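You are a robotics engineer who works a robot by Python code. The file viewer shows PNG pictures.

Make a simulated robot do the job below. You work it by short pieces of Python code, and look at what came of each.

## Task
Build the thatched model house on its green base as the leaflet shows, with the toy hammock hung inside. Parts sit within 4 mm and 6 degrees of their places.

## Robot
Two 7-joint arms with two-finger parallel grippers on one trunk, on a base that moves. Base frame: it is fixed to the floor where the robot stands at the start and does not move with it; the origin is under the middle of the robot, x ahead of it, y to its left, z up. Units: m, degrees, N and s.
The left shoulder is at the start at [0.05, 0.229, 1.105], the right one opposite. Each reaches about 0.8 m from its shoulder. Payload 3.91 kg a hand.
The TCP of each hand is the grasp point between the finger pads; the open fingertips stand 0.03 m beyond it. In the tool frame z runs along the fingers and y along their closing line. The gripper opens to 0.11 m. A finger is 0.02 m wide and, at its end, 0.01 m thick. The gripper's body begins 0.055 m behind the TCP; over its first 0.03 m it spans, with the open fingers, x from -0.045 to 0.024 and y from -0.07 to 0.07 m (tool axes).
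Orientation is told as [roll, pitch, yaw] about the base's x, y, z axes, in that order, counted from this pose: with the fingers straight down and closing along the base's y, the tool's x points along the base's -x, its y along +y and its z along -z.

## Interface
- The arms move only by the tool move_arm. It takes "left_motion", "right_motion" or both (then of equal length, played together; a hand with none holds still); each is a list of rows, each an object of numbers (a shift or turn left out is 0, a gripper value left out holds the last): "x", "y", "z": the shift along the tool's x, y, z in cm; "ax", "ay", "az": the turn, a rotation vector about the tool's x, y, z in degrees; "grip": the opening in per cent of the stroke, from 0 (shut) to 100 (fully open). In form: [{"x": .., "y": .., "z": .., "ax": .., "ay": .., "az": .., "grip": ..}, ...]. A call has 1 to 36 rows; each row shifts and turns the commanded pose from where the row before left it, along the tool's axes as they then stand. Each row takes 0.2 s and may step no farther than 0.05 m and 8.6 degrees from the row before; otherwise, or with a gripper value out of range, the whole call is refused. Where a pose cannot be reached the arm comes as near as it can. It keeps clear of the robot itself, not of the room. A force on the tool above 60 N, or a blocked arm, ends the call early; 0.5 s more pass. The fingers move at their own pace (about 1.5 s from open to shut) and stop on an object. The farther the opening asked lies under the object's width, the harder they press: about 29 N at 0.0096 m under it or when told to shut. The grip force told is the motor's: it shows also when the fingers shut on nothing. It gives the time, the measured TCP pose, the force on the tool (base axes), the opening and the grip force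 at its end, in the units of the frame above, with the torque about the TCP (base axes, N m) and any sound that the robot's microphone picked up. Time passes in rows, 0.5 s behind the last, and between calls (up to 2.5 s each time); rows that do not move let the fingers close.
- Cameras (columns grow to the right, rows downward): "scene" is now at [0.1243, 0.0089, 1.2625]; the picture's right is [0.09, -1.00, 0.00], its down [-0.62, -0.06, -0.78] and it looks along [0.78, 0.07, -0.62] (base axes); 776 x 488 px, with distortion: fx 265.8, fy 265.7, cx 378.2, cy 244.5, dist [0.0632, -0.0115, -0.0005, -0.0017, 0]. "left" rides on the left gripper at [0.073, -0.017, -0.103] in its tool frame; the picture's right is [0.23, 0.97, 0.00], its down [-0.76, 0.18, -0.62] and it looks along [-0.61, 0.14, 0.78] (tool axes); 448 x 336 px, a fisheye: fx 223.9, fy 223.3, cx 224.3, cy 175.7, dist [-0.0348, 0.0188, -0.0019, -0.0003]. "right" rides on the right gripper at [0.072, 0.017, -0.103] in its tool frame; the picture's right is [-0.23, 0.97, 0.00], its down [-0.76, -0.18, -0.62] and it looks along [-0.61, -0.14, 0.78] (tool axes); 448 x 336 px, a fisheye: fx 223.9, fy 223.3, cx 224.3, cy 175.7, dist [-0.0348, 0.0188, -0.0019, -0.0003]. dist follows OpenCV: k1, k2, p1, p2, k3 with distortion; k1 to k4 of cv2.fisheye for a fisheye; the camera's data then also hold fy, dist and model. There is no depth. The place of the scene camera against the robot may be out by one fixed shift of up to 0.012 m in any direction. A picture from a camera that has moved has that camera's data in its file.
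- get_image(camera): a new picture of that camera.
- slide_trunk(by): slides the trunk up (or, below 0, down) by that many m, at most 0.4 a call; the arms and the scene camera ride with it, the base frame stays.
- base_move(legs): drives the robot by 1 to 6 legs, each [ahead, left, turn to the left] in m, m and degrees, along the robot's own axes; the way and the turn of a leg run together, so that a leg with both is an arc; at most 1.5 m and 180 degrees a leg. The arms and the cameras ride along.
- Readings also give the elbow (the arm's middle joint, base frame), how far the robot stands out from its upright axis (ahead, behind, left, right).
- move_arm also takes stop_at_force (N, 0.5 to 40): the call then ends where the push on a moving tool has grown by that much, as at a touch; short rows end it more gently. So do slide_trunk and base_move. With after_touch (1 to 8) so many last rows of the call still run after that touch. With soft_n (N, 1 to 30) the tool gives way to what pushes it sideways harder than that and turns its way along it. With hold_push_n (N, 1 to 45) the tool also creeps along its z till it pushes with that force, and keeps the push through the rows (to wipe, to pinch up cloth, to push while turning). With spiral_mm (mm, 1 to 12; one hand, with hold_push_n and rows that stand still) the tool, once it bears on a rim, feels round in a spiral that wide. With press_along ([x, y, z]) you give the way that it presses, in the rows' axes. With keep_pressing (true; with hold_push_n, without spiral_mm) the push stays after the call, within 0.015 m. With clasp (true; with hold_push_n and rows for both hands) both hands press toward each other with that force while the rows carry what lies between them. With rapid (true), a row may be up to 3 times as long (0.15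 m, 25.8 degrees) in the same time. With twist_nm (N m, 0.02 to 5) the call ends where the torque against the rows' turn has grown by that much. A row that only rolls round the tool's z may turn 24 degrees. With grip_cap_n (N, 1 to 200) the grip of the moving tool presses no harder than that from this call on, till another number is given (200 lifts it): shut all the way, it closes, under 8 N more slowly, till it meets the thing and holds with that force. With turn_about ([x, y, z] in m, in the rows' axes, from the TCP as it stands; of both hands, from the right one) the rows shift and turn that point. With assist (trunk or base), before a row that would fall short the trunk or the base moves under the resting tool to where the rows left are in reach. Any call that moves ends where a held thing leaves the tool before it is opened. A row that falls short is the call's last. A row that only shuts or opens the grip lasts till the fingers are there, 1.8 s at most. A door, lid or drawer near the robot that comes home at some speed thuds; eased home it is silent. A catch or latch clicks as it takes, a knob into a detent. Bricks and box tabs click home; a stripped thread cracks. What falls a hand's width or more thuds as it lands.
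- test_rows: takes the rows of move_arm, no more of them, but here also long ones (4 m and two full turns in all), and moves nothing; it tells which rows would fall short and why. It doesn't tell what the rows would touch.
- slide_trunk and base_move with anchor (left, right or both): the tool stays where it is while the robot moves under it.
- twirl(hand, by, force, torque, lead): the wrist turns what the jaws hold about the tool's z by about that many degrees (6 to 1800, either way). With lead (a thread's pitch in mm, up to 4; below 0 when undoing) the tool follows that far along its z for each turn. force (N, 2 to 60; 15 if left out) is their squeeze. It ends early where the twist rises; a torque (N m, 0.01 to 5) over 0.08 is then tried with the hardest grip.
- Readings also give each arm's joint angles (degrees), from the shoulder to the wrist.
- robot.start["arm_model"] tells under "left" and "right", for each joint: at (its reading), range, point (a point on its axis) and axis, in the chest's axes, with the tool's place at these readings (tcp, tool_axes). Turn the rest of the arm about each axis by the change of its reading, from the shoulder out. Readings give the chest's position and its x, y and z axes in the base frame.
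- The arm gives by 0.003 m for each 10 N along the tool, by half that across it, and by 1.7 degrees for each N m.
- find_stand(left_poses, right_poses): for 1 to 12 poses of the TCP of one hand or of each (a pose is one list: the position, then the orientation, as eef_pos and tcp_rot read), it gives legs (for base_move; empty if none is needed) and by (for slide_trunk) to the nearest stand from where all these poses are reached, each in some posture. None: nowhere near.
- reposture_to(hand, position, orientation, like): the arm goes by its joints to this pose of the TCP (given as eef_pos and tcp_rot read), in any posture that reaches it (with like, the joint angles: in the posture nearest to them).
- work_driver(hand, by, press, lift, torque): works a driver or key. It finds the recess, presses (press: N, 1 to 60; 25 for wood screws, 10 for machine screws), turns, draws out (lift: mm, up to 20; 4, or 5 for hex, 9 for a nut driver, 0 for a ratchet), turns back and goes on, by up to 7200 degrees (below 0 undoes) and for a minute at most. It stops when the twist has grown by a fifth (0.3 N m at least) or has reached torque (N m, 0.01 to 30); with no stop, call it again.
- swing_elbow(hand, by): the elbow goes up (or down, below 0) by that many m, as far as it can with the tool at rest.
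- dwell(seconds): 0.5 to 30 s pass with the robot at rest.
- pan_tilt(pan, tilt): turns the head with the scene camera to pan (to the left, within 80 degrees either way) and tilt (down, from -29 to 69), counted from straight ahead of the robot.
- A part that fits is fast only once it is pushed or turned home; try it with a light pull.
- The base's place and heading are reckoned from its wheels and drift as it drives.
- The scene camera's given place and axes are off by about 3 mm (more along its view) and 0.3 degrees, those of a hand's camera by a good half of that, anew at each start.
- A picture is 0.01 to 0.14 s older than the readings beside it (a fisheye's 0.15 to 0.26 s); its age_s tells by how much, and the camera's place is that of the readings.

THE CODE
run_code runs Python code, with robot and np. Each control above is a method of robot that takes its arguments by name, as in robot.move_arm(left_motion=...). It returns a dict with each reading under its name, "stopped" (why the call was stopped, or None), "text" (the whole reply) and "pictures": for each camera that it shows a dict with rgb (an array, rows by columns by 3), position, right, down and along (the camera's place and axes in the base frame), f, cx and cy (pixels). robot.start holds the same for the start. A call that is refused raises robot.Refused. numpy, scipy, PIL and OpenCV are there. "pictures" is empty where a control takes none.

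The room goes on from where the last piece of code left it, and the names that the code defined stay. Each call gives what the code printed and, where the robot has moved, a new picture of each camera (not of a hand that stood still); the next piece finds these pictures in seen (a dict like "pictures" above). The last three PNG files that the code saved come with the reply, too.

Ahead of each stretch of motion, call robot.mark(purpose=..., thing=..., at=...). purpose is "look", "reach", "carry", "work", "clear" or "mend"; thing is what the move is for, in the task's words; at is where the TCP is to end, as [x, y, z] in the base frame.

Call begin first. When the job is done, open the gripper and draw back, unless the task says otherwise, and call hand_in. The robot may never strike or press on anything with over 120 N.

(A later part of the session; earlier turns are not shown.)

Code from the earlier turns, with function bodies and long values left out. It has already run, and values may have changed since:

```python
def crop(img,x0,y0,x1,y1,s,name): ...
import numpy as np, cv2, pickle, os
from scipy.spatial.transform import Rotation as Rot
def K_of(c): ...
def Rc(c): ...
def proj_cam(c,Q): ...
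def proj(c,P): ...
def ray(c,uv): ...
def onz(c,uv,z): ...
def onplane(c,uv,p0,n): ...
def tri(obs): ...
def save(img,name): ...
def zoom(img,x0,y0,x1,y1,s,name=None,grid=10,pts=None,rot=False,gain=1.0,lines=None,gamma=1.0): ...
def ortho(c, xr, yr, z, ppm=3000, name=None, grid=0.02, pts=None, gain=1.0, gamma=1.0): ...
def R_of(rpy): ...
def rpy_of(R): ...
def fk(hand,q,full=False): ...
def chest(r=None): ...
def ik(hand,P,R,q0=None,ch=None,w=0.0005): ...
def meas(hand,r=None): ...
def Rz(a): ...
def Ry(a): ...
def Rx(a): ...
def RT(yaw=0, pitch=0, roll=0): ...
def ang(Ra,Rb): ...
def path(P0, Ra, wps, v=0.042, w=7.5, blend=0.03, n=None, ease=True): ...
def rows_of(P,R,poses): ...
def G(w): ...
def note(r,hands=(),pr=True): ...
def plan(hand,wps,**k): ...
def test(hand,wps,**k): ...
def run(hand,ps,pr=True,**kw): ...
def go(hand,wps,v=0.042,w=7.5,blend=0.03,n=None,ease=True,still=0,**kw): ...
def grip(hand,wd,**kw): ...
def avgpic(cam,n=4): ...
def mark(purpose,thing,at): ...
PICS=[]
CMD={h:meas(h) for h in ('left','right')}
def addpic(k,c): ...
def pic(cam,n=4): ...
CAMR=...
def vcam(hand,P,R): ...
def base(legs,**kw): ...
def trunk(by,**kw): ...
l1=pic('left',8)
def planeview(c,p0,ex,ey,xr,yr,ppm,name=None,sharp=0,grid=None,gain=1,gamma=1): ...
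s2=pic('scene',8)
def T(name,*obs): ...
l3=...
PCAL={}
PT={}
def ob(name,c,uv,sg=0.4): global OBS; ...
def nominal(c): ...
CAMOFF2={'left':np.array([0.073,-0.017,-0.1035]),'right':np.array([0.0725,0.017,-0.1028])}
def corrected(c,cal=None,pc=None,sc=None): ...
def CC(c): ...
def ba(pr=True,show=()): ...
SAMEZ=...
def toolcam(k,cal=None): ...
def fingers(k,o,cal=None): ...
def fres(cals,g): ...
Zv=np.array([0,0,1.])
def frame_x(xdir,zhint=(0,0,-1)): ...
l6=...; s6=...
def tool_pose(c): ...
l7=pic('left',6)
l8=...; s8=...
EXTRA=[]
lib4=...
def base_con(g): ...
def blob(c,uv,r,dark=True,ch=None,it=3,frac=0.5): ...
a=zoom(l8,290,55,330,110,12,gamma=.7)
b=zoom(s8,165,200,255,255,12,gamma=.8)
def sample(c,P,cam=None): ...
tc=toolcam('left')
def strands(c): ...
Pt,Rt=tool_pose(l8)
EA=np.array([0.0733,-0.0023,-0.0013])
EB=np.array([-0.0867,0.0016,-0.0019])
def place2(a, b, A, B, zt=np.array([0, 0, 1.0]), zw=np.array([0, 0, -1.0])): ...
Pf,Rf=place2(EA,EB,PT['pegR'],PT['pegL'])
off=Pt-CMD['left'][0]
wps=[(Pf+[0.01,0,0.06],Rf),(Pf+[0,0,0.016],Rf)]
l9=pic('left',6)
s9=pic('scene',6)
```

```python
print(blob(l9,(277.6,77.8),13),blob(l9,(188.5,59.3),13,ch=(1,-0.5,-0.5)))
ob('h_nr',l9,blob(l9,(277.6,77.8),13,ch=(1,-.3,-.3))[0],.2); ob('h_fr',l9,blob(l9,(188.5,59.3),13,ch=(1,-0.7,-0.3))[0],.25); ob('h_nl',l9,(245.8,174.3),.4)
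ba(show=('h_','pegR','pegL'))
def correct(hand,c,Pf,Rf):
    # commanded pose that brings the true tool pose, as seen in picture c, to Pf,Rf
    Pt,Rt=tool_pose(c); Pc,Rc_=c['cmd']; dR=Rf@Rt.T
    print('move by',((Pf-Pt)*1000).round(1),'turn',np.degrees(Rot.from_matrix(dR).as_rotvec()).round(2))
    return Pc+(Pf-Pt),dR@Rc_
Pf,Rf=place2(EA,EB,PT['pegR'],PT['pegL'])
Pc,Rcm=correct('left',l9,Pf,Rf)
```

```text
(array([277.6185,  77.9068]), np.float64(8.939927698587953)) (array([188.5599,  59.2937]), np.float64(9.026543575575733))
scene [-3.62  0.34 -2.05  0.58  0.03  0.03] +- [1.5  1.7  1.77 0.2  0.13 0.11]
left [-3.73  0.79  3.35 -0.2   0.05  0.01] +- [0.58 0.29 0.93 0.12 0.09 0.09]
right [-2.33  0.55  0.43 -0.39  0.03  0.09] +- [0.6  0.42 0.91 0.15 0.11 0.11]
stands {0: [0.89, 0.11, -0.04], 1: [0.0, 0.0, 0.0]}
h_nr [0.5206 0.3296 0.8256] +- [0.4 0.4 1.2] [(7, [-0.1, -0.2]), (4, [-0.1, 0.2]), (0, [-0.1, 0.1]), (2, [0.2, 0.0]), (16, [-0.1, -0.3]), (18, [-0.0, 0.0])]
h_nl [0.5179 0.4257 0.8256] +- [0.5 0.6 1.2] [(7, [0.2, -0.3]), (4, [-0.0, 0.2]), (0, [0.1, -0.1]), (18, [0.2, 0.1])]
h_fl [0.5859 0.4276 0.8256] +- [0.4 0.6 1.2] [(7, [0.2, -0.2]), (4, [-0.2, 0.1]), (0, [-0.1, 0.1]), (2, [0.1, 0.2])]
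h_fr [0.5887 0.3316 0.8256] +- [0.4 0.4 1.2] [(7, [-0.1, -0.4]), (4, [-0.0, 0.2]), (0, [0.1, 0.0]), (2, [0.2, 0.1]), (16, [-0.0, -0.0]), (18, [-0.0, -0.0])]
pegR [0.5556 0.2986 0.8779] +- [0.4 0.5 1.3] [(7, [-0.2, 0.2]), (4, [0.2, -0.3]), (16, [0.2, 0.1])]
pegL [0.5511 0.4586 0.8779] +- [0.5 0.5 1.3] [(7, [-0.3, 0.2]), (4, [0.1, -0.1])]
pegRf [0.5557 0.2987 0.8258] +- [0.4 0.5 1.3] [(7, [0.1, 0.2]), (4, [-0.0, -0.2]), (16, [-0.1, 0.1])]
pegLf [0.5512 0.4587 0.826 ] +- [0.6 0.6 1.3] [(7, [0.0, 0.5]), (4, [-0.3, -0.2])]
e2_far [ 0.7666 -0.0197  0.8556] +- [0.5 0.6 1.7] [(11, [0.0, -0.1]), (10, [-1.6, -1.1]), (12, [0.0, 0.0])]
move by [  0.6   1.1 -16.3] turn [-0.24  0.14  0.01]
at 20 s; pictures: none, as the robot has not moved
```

```python
def down(hand,P,R,dz,step=0.002,F=3,pre=(),**kw):
    n=int(np.ceil(dz/step)); ps=list(pre)+[(P-Zv*dz*(i+1)/n,R,None) for i in range(n)]
    P0,Ra=CMD[hand]; r=run(hand,ps,stop_at_force=F,**kw)
    if r['stopped']:
        # the commanded pose lies on the line: keep its sideways part, take the height from the reading
        m=meas(hand,r)[0]; CMD[hand]=(np.array([P[0],P[1],m[2]]),R)
    return r
mark('carry','toy hammock',Pf-0.003*Zv)
r=down('left',Pc+0.010*Zv,Rcm,0.018,F=2.5,pre=[(Pc+0.014*Zv,Rcm,None),(Pc+0.010*Zv,Rcm,None)])
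l10=pic('left',6); s10=pic('scene',6)
print(tool_pose(l10)[0]-Pf)
zoom(l10,170,0,330,230,5,'a.png',gamma=.8)
zoom(s10,135,250,290,335,9,'b.png',gamma=.8,pts=proj(CC(s10),[PT['pegR'],PT['pegL']]));
```

```text
t=22.9 left pos [0.553  0.3704 0.8713] rot [-0.4, 0.5, 90.2] d(mm) [0. 0. 0.] da 0.0 F [-0.2, 1.6, 0.3] T [-0.04, -0.01, 0.01] open 0.035 gf 11.0 q [88.8, 67.5, -95.9, 98.1, -91.2, 82.6, -59.1] pic 18
STOPPED stopped in row 11 (left hand): the force on the tool changed by as much as was asked; the commanded pose now lies on the row's line, as far along as the tool got
  | left joints allow a turn about the tool's z of: [110.0, -230.0] | stopped in row 11 (left hand): the force on the tool changed by as much as was asked; the commanded pose now lies on the row's line, as far along as the tool got
[-0.0006 -0.0005 -0.0042]
at 23 s; pictures: scene, left, a.png, b.png
```

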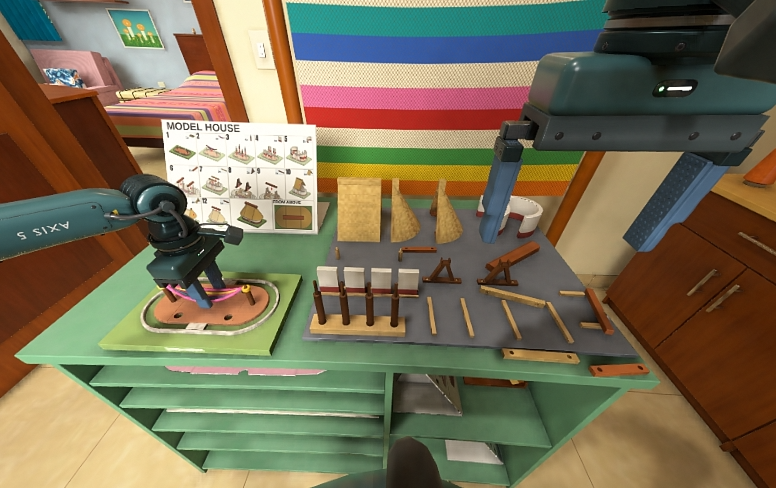

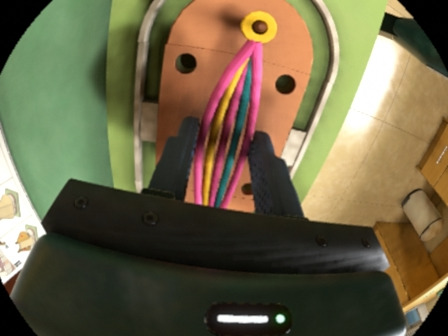

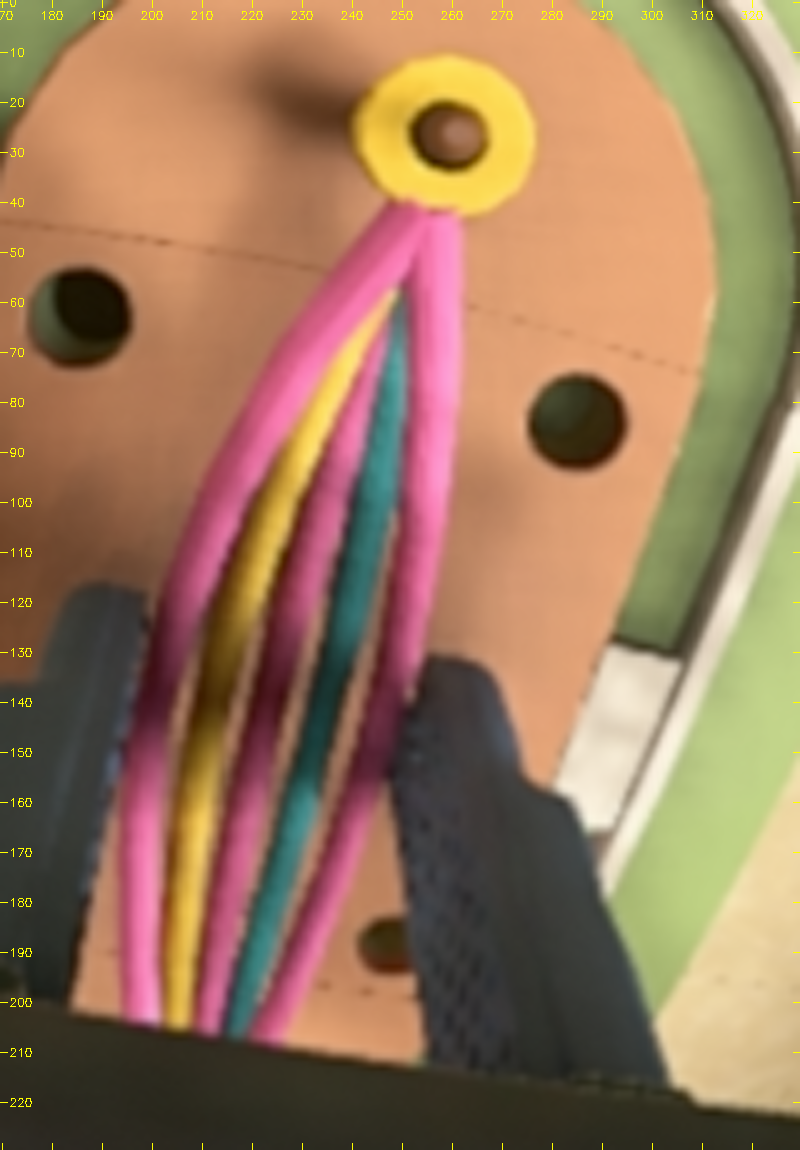

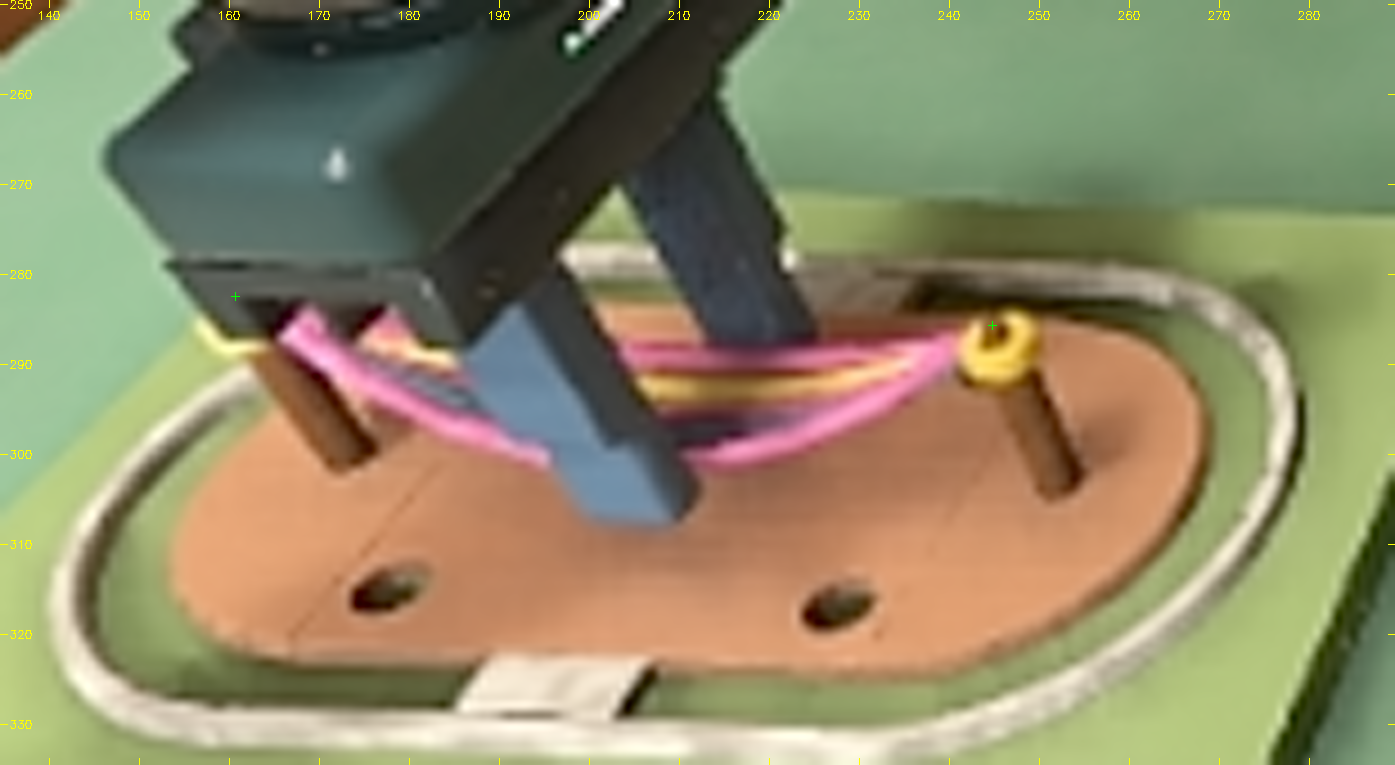

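```python
P0,Ra=CMD['left']
mark('clear','toy hammock',P0+0.07*Zv)
grip('left',0.05,pr=False)
R90=RT(92)
Pp=PT['pin1'].copy(); Pp[2]=0.975
wps=[(P0+0.075*Zv,Ra),(Pp+[0,0.05,0.008],R90,G(0.04)),(Pp,R90,G(0.04))]
mark('reach','post',Pp*[1,1,0]+0.895*Zv)
go('left',wps,blend=.04,still=1)
l11=pic('left',6); s11=pic('scene',6)
zoom(l11,130,0,370,200,5,'a.png',gamma=.8,pts=proj(CC(l11),[PT[k] for k in('pin1','pin2','pin3')]))
zoom(s11,135,250,290,335,9,'b.png',gamma=.8);
```

```text
t=25.6 left pos [0.5247 0.1436 0.9743] rot [-0.1, -0.3, 92.2] d(mm) [-1.4 -3.1 -0.7] da 0.4 F [-0.3, -0.5, -0.4] T [-0.03, -0.04, -0.01] open 0.0396 gf 0.0 q [99.0, 40.2, -89.8, 108.3, -81.8, 93.8, -19.5] pic 20
  | left joints allow a turn about the tool's z of: [150.0, -190.0]
at 26 s; pictures: scene, left, a.png, b.png
```

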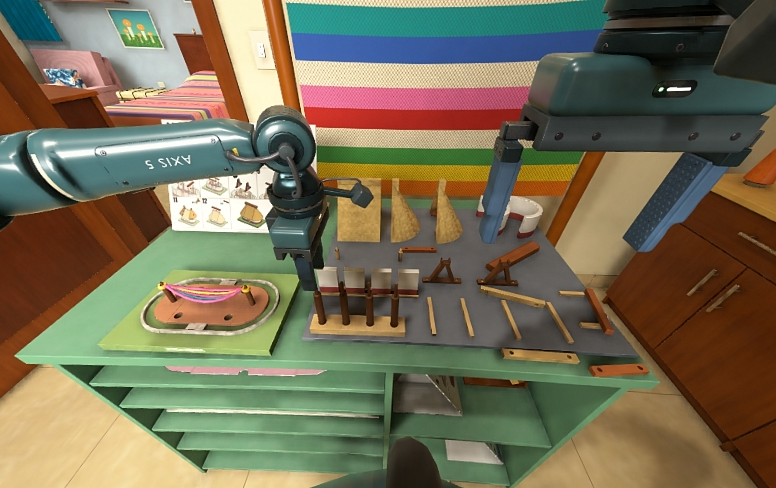

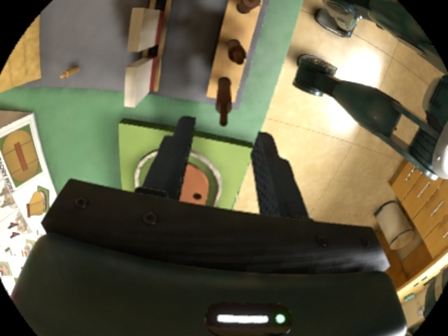

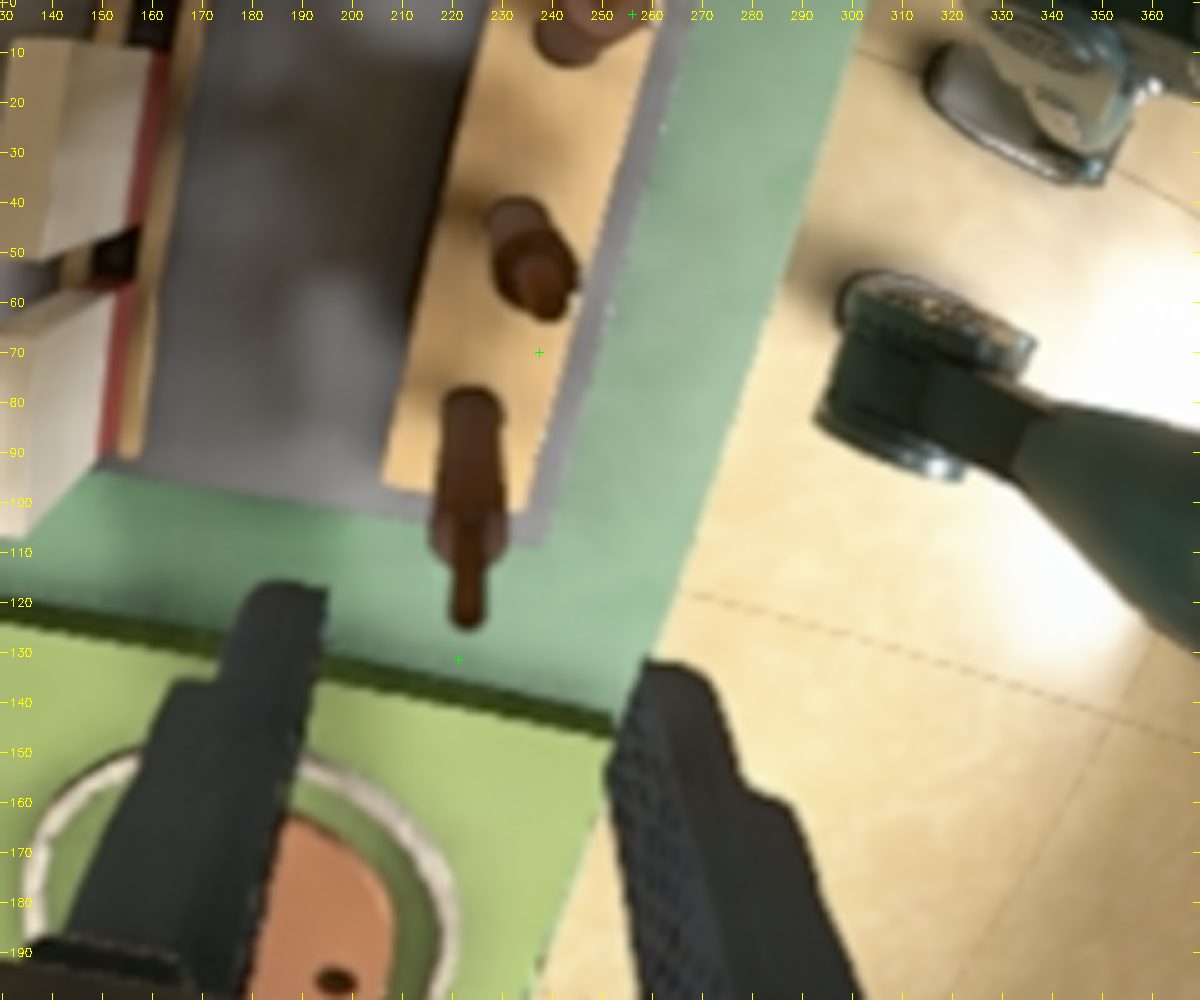

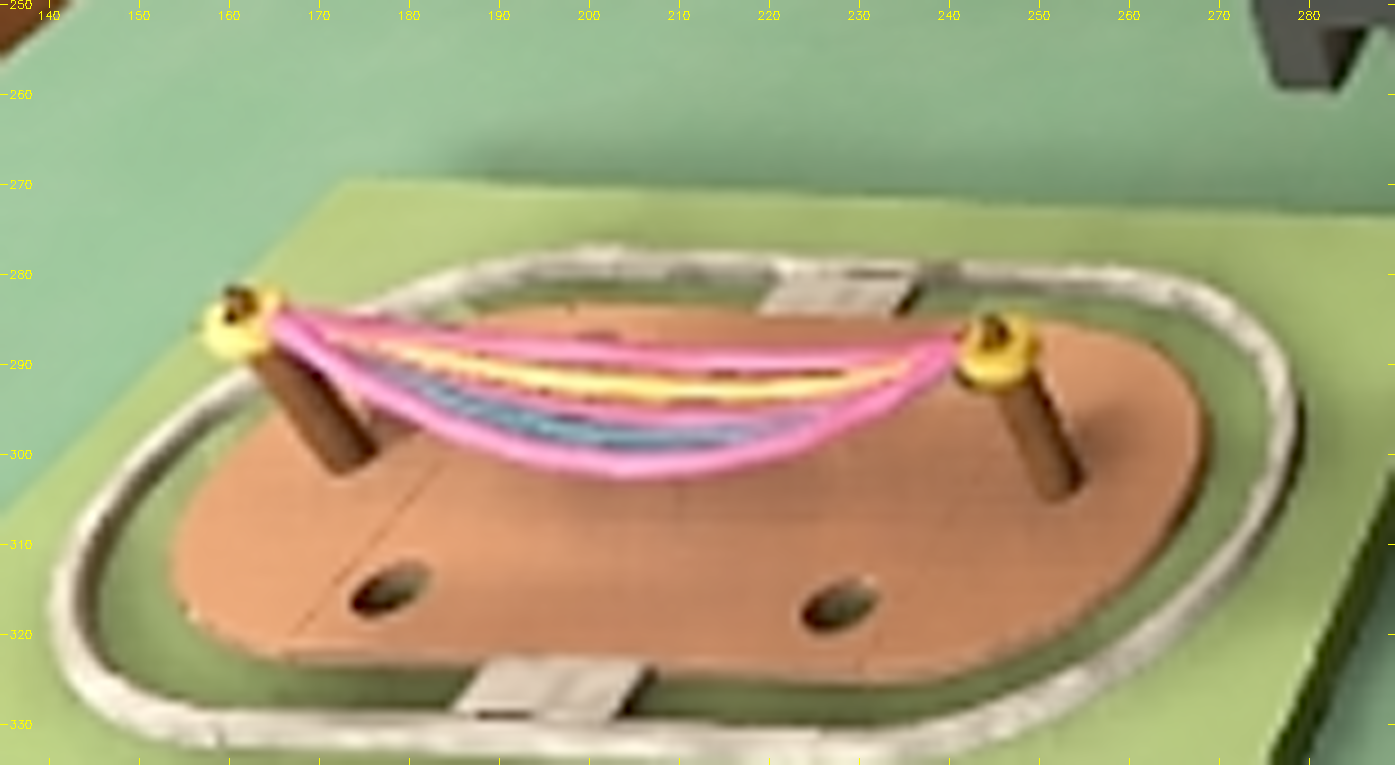

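```python
l12=pic('left',6); s12=pic('scene',6)
print(l11['position'],l12['position'],l11['age_s'],l12['age_s'],l11['t'],l12['t'])
print(proj(CC(l12),[PT['h_fl'],PT['h_fr'],PT['pin1'],PT['pin2']]),proj(CC(s12),[PT['pin1'],PT['pin2'],PT['pin3'],PT['pin4']]))
print(np.abs(l12['rgb']-l11['rgb']).mean())
zoom(l12,130,0,370,210,5,'a.png',gamma=.8,pts=proj(CC(l12),[PT[k] for k in('pin1','pin2','pin3','h_fl')]))
save(np.vstack([zoom(s2,300,272,420,342,8),zoom(s12,300,272,420,342,8)]),'b.png')
```

```text
[0.544  0.0722 1.0791] [0.544  0.0722 1.0791] 0.212 0.212 25.6 25.6
[[153.6082 227.1254]
 [154.2334 191.6229]
 [221.2504 131.3145]
 [237.3422  70.0558]] [[314.2288 280.9427]
 [341.1805 281.8821]
 [368.425  282.8408]
 [395.4273 283.836 ]]
3.818239
at 26 s; pictures: a.png, b.png
```

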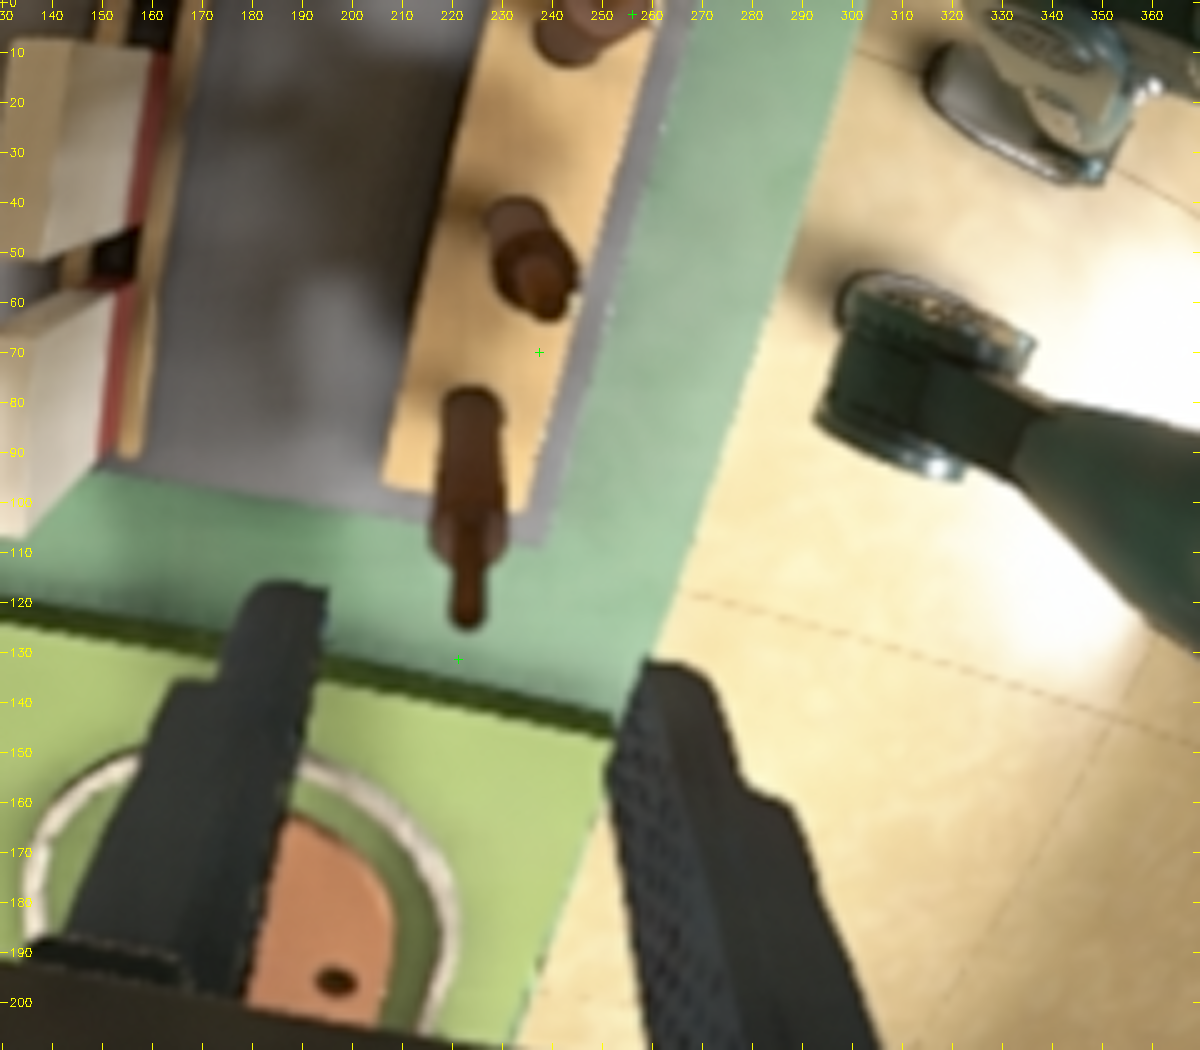

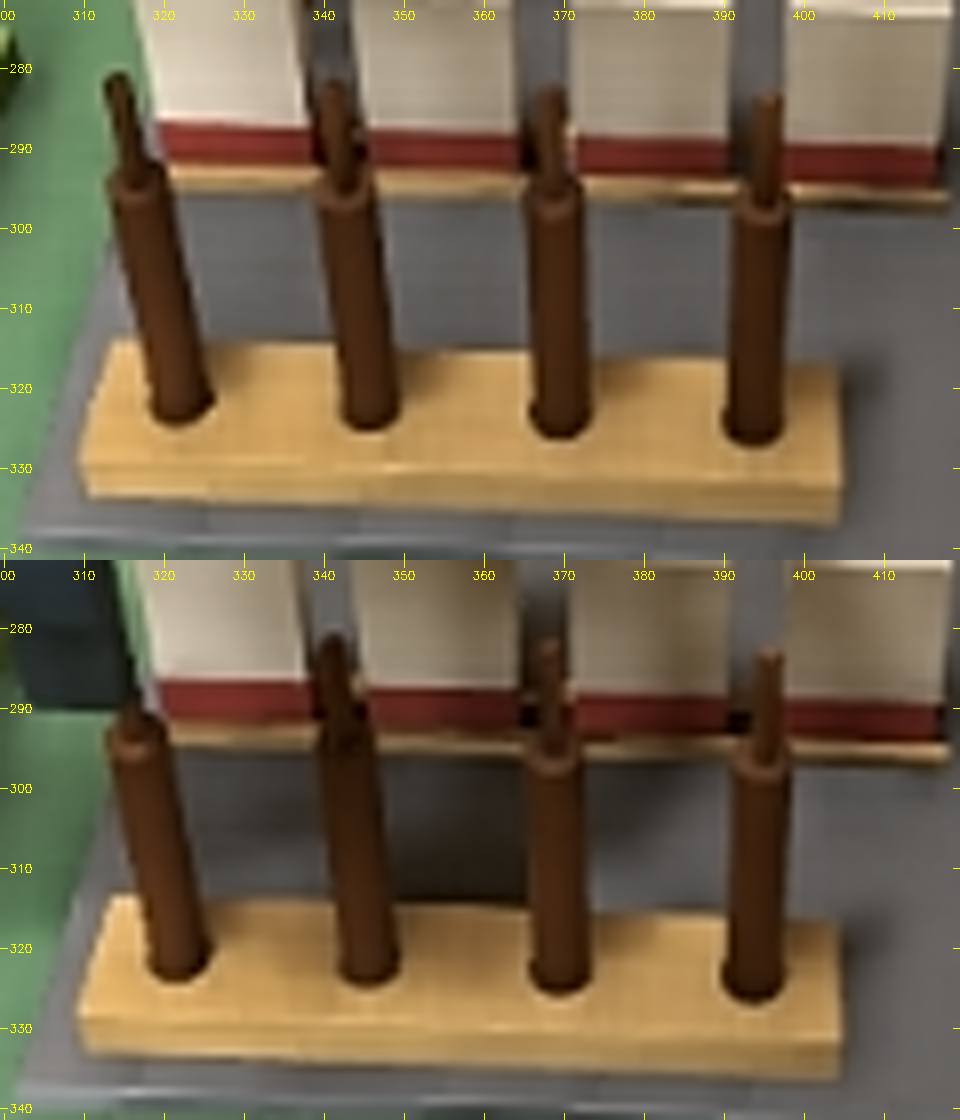

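```python
c=CC(l12)
print(proj(c,[PT['h_nr'],PT['sp1']]),blob(l12,(196.5,195.7),6.5))
print(onz(c,[(223.2,122.2),(239.3,60.3)],PT['pin1'][2]),PT['pin1'],PT['pin2'])
print(onz(c,[(196.5,195.7)],PT['h_nr'][2]),PT['h_nr'])
print(open('now.json').read()[:1500])
zoom(l12,40,50,100,100,10,'a.png',pts=proj(c,[PT['sp1']]));
```

```text
[[195.8818 199.5875]
 [ 60.3691  80.2783]] (array([196.7397, 196.0346]), np.float64(3.8735996640144132))
[[0.5267 0.1394 0.9348]
 [0.5287 0.0947 0.9348]] [0.5261 0.1467 0.9348] [0.528  0.1012 0.9348]
[[0.5212 0.3208 0.8256]] [0.5206 0.3296 0.8256]
{"scene": "pics/179_scene", "right": "pics/179_right", "left": "pics/179_left"}
at 26 s; pictures: a.png
```

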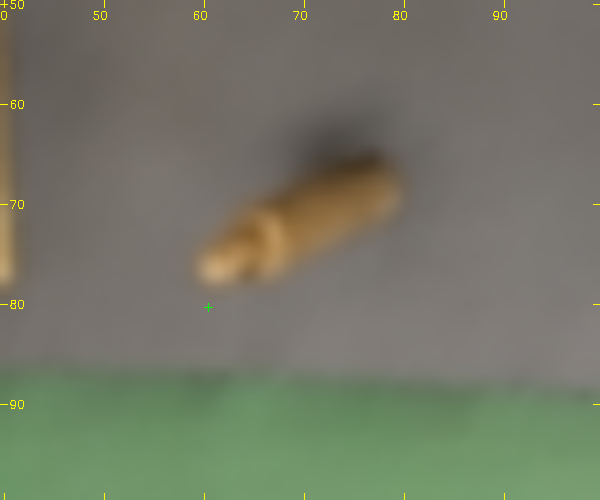

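```python
PSIG={}
lib4=lib4.replace("[.45,.45,.45,.04,.04,.04])","PSIG.get(i,[.5,.5,.5,.04,.04,.04]))")
exec(lib4[lib4.index('def ob('):])
PSIG[l3['id']]=[2,4,3,.3,.3,.6]; PSIG[l8['id']]=[2,4,1,.2,.2,.3]; PSIG[l9['id']]=[.7,.7,2.5,.05,.05,.05]; PSIG[l6['id']]=[.6,.6,1.2,.05,.05,.05]
def look(*cams,t=0.5):
    r=robot.dwell(seconds=t); note(r,[k for k in cams if k!='scene'])
    return [pic(k,5) for k in cams]
l13,s13=look('left','scene')
c=CC(l13); print(l13['position'],proj(c,[PT['h_nr'],PT['sp1'],PT['pin1'],PT['pin2']]),blob(l13,proj(c,PT['h_nr'])[0],6.5))
zoom(l13,130,0,370,210,5,'a.png',gamma=.8,pts=proj(c,[PT[k] for k in('pin1','pin2','pin3','h_nr')]));
```

```text
t=26.1 left pos [0.5247 0.1441 0.9744] rot [0.0, -0.2, 92.2] d(mm) [-1.4 -2.6 -0.6] da 0.3 F [0.5, -0.9, -0.3] T [0.0, -0.01, 0.02] open 0.0396 gf 0.1 q [99.0, 40.3, -89.7, 108.4, -81.8, 93.7, -19.6] pic 24
[0.5433 0.0714 1.0785] [[195.6496 200.2974]
 [ 60.0774  80.9925]
 [220.5993 132.1222]
 [236.5829  70.7598]] (array([195.2535, 203.2549]), np.float64(5.2523191832366))
at 26 s; pictures: scene, a.png
```

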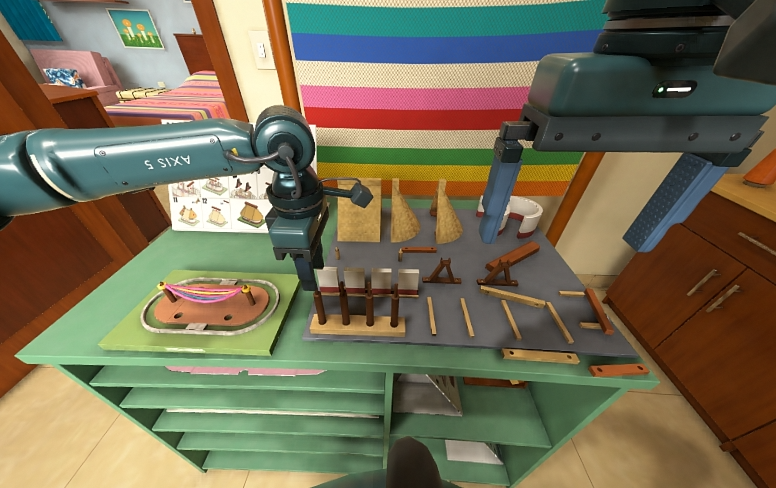

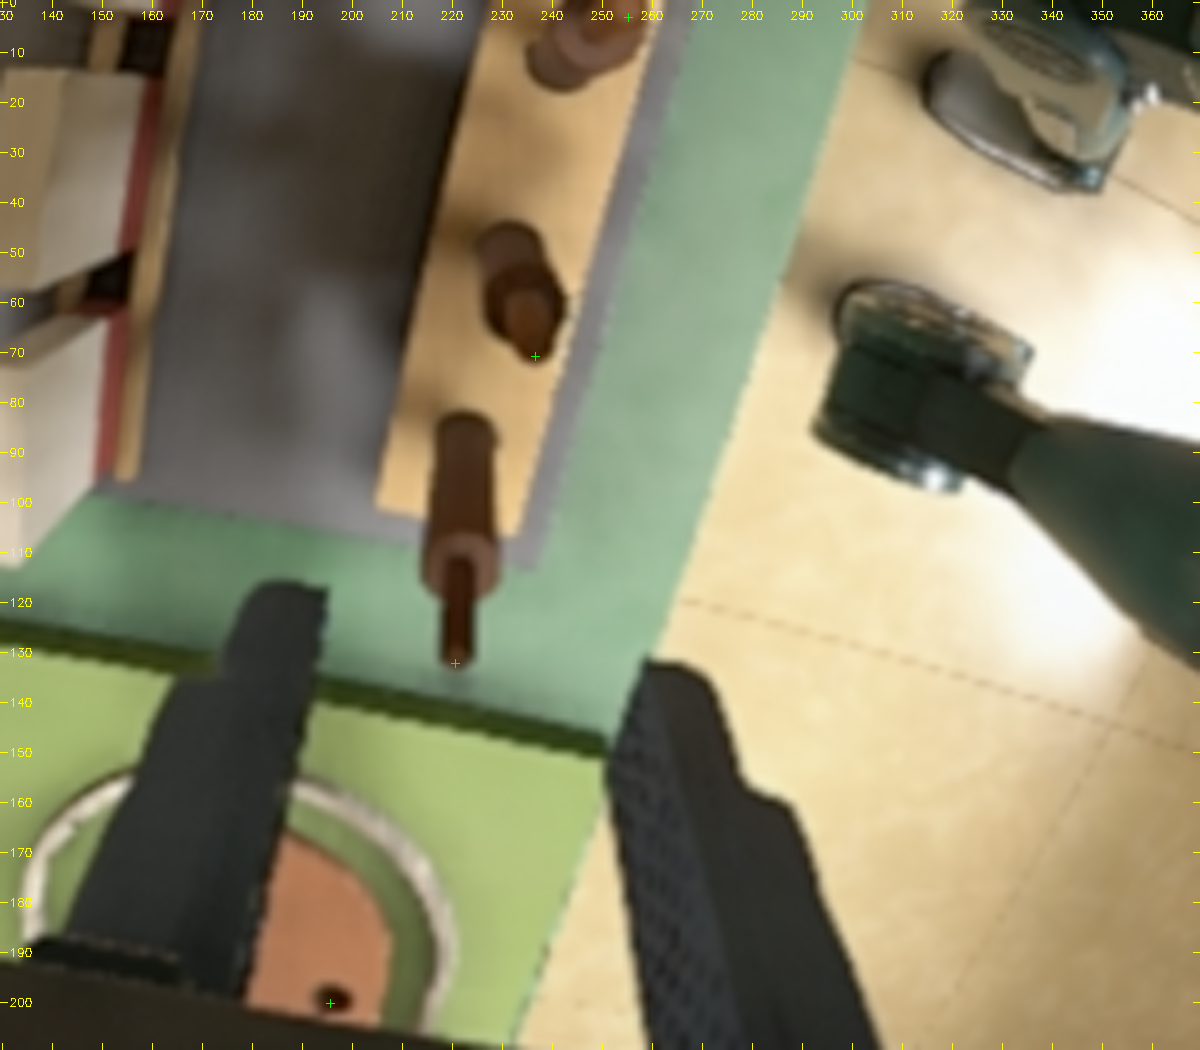

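```python
ob('pin1',l13,(220.7,130.4),.4); ob('pin2',l13,(236.2,68.4),.4); ob('h_nr',l13,(196.1,199.3),.3); ob('sp1',l13,(60.6,80.5),1.0)
ob('h_nr',l10,blob(l10,(285.2,83.8),14,ch=(1,-.3,-.3))[0],.2); ob('h_fr',l10,blob(l10,(185.4,63),14.5,ch=(1,-0.7,-0.3))[0],.25); ob('pegR',l10,(261,26),.6)
for n,a,b,c_ in [('sh1',(221.6,113.3),(316.8,294),(166.3,90.3)),('sh2',(234.4,60.5),(342.6,295.4),(138.8,86.7)),('ft1',(222.8,88),(322.1,321.4),(177,77.5)),('ft2',(231.6,50),(345.7,322.4),(152.8,75.2))]:
    ob(n,l13,a,.4); ob(n,s2,b,.5); ob(n,l1,c_,.7)
for n,b,c_ in [('sh3',(368.5,296.5),(112.3,85.3)),('sh4',(395,297.6),(89,84.7)),('ft3',(369.6,323.3),(130,73.5)),('ft4',(393.6,324.3),(108.8,73))]:
    ob(n,s2,b,.5); ob(n,l1,c_,.7)
SAMEZ+=[('sh1','sh%d'%i,.0001) for i in(2,3,4)]+[('ft1','ft%d'%i,.0001) for i in(2,3,4)]
ba(show=('h_nr','pin','sh','ft'))
def resync(hand,c,k=0.7):
    Pt,Rt=tool_pose(c); P,R=CMD[hand]
    dv=Rot.from_matrix(Rt@R.T).as_rotvec()
    CMD[hand]=(P+k*(Pt-P),Rot.from_rotvec(k*dv).as_matrix()@R); c['cmd']=CMD[hand]
    print('resync',((Pt-P)*1000).round(1),np.degrees(dv).round(2))
resync('left',l13,0.8)
```

```text
scene [-3.17 -0.9  -2.41  0.55 -0.07  0.  ] +- [1.43 1.33 1.68 0.19 0.11 0.11]
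left [-3.91  0.84  3.4  -0.15  0.04  0.01] +- [0.54 0.28 0.93 0.11 0.09 0.09]
right [-2.52  0.47  0.49 -0.34  0.04  0.08] +- [0.58 0.42 0.91 0.14 0.11 0.11]
stands {0: [0.94, -0.54, -0.0], 1: [0.0, 0.0, 0.0]}
h_nr [0.5203 0.3292 0.825 ] +- [0.4 0.5 1.2] [(7, [-0.1, -0.2]), (4, [-0.1, 0.1]), (0, [-0.1, 0.2]), (2, [0.2, -0.1]), (16, [-0.1, -0.2]), (18, [-0.0, 0.0]), (26, [-0.1, 0.2]), (20, [0.1, -0.0])]
pin1 [0.5261 0.1464 0.9341] +- [0.5 0.5 1.2] [(7, [-0.0, -0.0]), (4, [0.2, -0.1]), (26, [-0.0, -0.1])]
pin2 [0.5284 0.1006 0.934 ] +- [0.5 0.5 1.2] [(7, [0.0, 0.0]), (4, [-0.1, 0.2]), (26, [0.1, 0.1])]
pin3 [0.5302 0.0548 0.9341] +- [0.7 0.7 1.2] [(7, [-0.1, 0.2]), (4, [-0.2, 0.1])]
pin4 [0.5322 0.0096 0.9341] +- [0.8 0.8 1.2] [(7, [-0.3, 0.4]), (4, [-0.3, 0.3])]
e2_far [ 0.7664 -0.0197  0.8553] +- [0.6 0.7 1.7] [(11, [0.0, -0.1]), (10, [-1.9, -1.4]), (12, [0.0, 0.0])]
sh1 [0.526  0.1464 0.9024] +- [0.5 0.6 1.3] [(26, [-0.1, -0.1]), (7, [0.0, 0.2]), (4, [0.6, -0.5])]
sh2 [0.5282 0.1005 0.9023] +- [0.5 0.6 1.3] [(26, [0.1, 0.2]), (7, [0.3, -0.3]), (4, [-0.3, 0.5])]
ft1 [0.5255 0.1467 0.8249] +- [0.6 0.7 1.5] [(26, [-0.0, 0.0]), (7, [0.1, 0.1]), (4, [-0.0, 0.0])]
ft2 [0.5281 0.1006 0.8249] +- [0.6 0.6 1.5] [(26, [0.1, 0.1]), (7, [0.3, -0.2]), (4, [-0.0, 0.2])]
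sh3 [0.5294 0.055  0.9024] +- [1.  0.9 1.3] [(7, [0.2, -0.1]), (4, [0.4, -0.2])]
sh4 [0.5315 0.009  0.9024] +- [1.1 0.9 1.3] [(7, [0.0, -0.2]), (4, [0.1, -0.3])]
ft3 [0.5296 0.0548 0.8249] +- [1.1 1.  1.5] [(7, [0.1, 0.1]), (4, [0.2, 0.1])]
ft4 [0.532  0.0086 0.8249] +- [1.1 1.  1.5] [(7, [0.1, -0.0]), (4, [0.3, -0.0])]
resync [-2.  -2.1  0.1] [ 0.18 -0.15  0.12]
at 26 s; pictures: none, as the robot has not moved
```

```python
POSTS=[np.array(p) for p in[(0.5259,0.1465,0),(0.5282,0.1006,0),(0.5303,0.0548,0),(0.5324,0.0090,0)]]
ZG=0.892
Pg=POSTS[0]+ZG*Zv
go('left',[(Pg+0.05*Zv,R90,G(0.032)),(Pg,R90,G(0.032))],v=0.03)
l14,s14=look('left','scene')
Pt,Rt=tool_pose(l14); print(Pt-Pg)
zoom(l14,150,40,310,215,6,'a.png',gamma=.7,pts=proj(CC(l14),[PT['sh1'],PT['ft1'],PT['sh2'],PT['ft2'],PT['pin2']]));
```

```text
t=27.4 left pos [0.5262 0.1471 0.8929] rot [-0.1, -0.2, 92.2] d(mm) [0.3 0.6 0.9] da 0.3 F [0.4, -0.1, 0.6] T [0.05, 0.0, -0.03] open 0.0326 gf 0.1 q [90.3, 40.7, -94.5, 109.1, -91.4, 86.0, -19.5] pic 26
  | left joints allow a turn about the tool's z of: [150.0, -190.0]
t=27.9 left pos [0.5259 0.147  0.8931] rot [-0.1, -0.2, 92.2] d(mm) [0.  0.5 1.1] da 0.3 F [-0.4, 0.3, -0.4] T [0.0, 0.02, -0.01] open 0.0326 gf 0.1 q [90.3, 40.7, -94.5, 109.2, -91.4, 86.0, -19.4] pic 26
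[-0.0001 -0.0007  0.001 ]
at 28 s; pictures: scene, left, a.png
```

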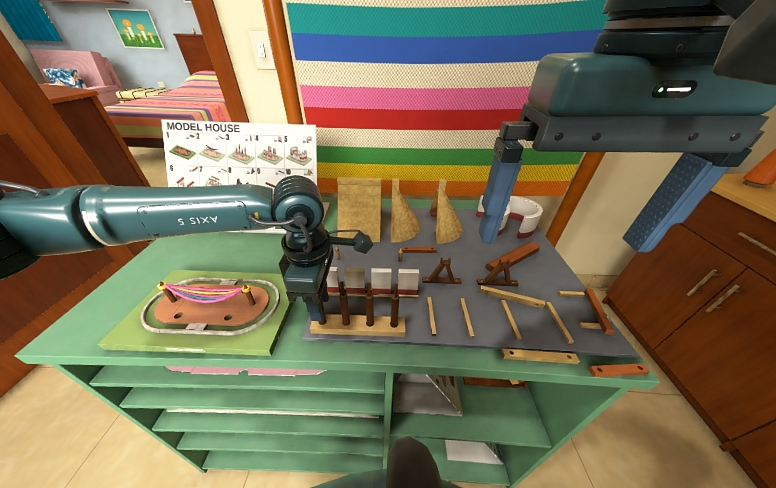

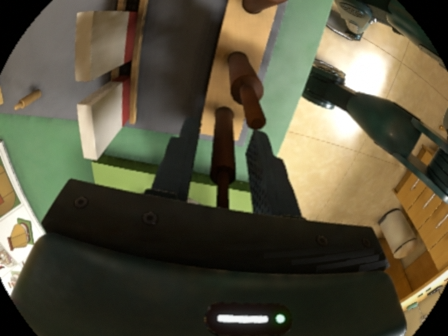

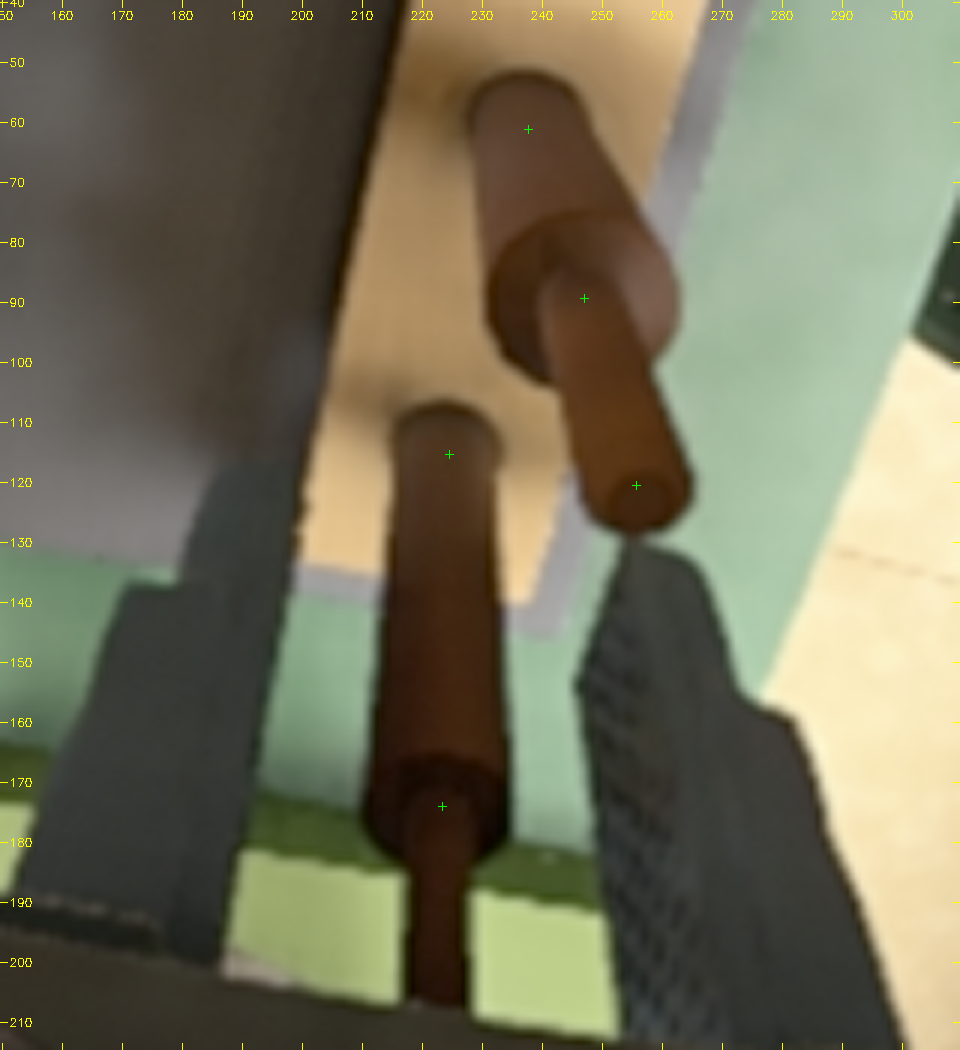

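```python
ob('sh1',l14,(222.4,174.7),.4); ob('ft1',l14,(224,114.3),.5); ob('sh2',l14,(246.9,89.3),.4); ob('ft2',l14,(237.3,60.3),.5); ob('pin2',l14,(256.2,122.3),1.0)
ba(pr=False)
Pt,Rt=tool_pose(l14); print('in tool',Rt.T@(PT['sh1']-Pt),Rt.T@(PT['ft1']-Pt))
grip('left',0,grip_cap_n=15)
P0,Ra=CMD['left']; H=PT['h_fl']*[1,1,0]
mark('carry','post',H+0.902*Zv)
wps=[(P0+0.05*Zv,Ra),(P0+[0.005,0.03,0.095],Ra),(H+[0,-0.03,0.985],R90),(H+0.955*Zv,R90),(H+0.921*Zv,R90)]
go('left',wps,blend=.03)
l15,s15=look('left','scene')
zoom(l15,170,60,290,215,7,'a.png',gamma=.7,pts=proj(CC(l15),[PT['h_fl']]))
zoom(s15,135,240,290,335,8,'b.png',gamma=.8);
```

```text
in tool [-0.0007 -0.0006 -0.01  ] [-0.0006  0.0002  0.0682]
t=29.4 left pos [0.526  0.147  0.8932] rot [-0.1, -0.2, 92.2] d(mm) [0.1 0.5 1.2] da 0.3 F [-0.7, 0.3, -0.8] T [0.02, 0.0, 0.0] open 0.0132 gf 14.0 q [90.3, 40.7, -94.5, 109.2, -91.4, 86.0, -19.4] pic 28
  | left joints allow a turn about the tool's z of: [150.0, -190.0]
t=32.2 left pos [0.5869 0.4268 0.9211] rot [-0.1, 0.0, 92.1] d(mm) [ 1.2 -0.4  0.1] da 0.1 F [-0.2, -0.5, -0.3] T [-0.02, -0.03, 0.02] open 0.0132 gf 14.2 q [93.5, 65.5, -93.1, 84.1, -88.6, 90.0, -69.5] pic 28
  | left joints allow a turn about the tool's z of: [100.0, -240.0]
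t=32.7 left pos [0.5868 0.4267 0.9215] rot [-0.1, 0.0, 92.1] d(mm) [ 1.1 -0.5  0.5] da 0.1 F [0.1, -0.3, -0.5] T [0.0, 0.01, 0.01] open 0.0132 gf 14.3 q [93.5, 65.5, -93.1, 84.1, -88.6, 90.1, -69.5] pic 28
at 33 s; pictures: scene, left, a.png, b.png
```

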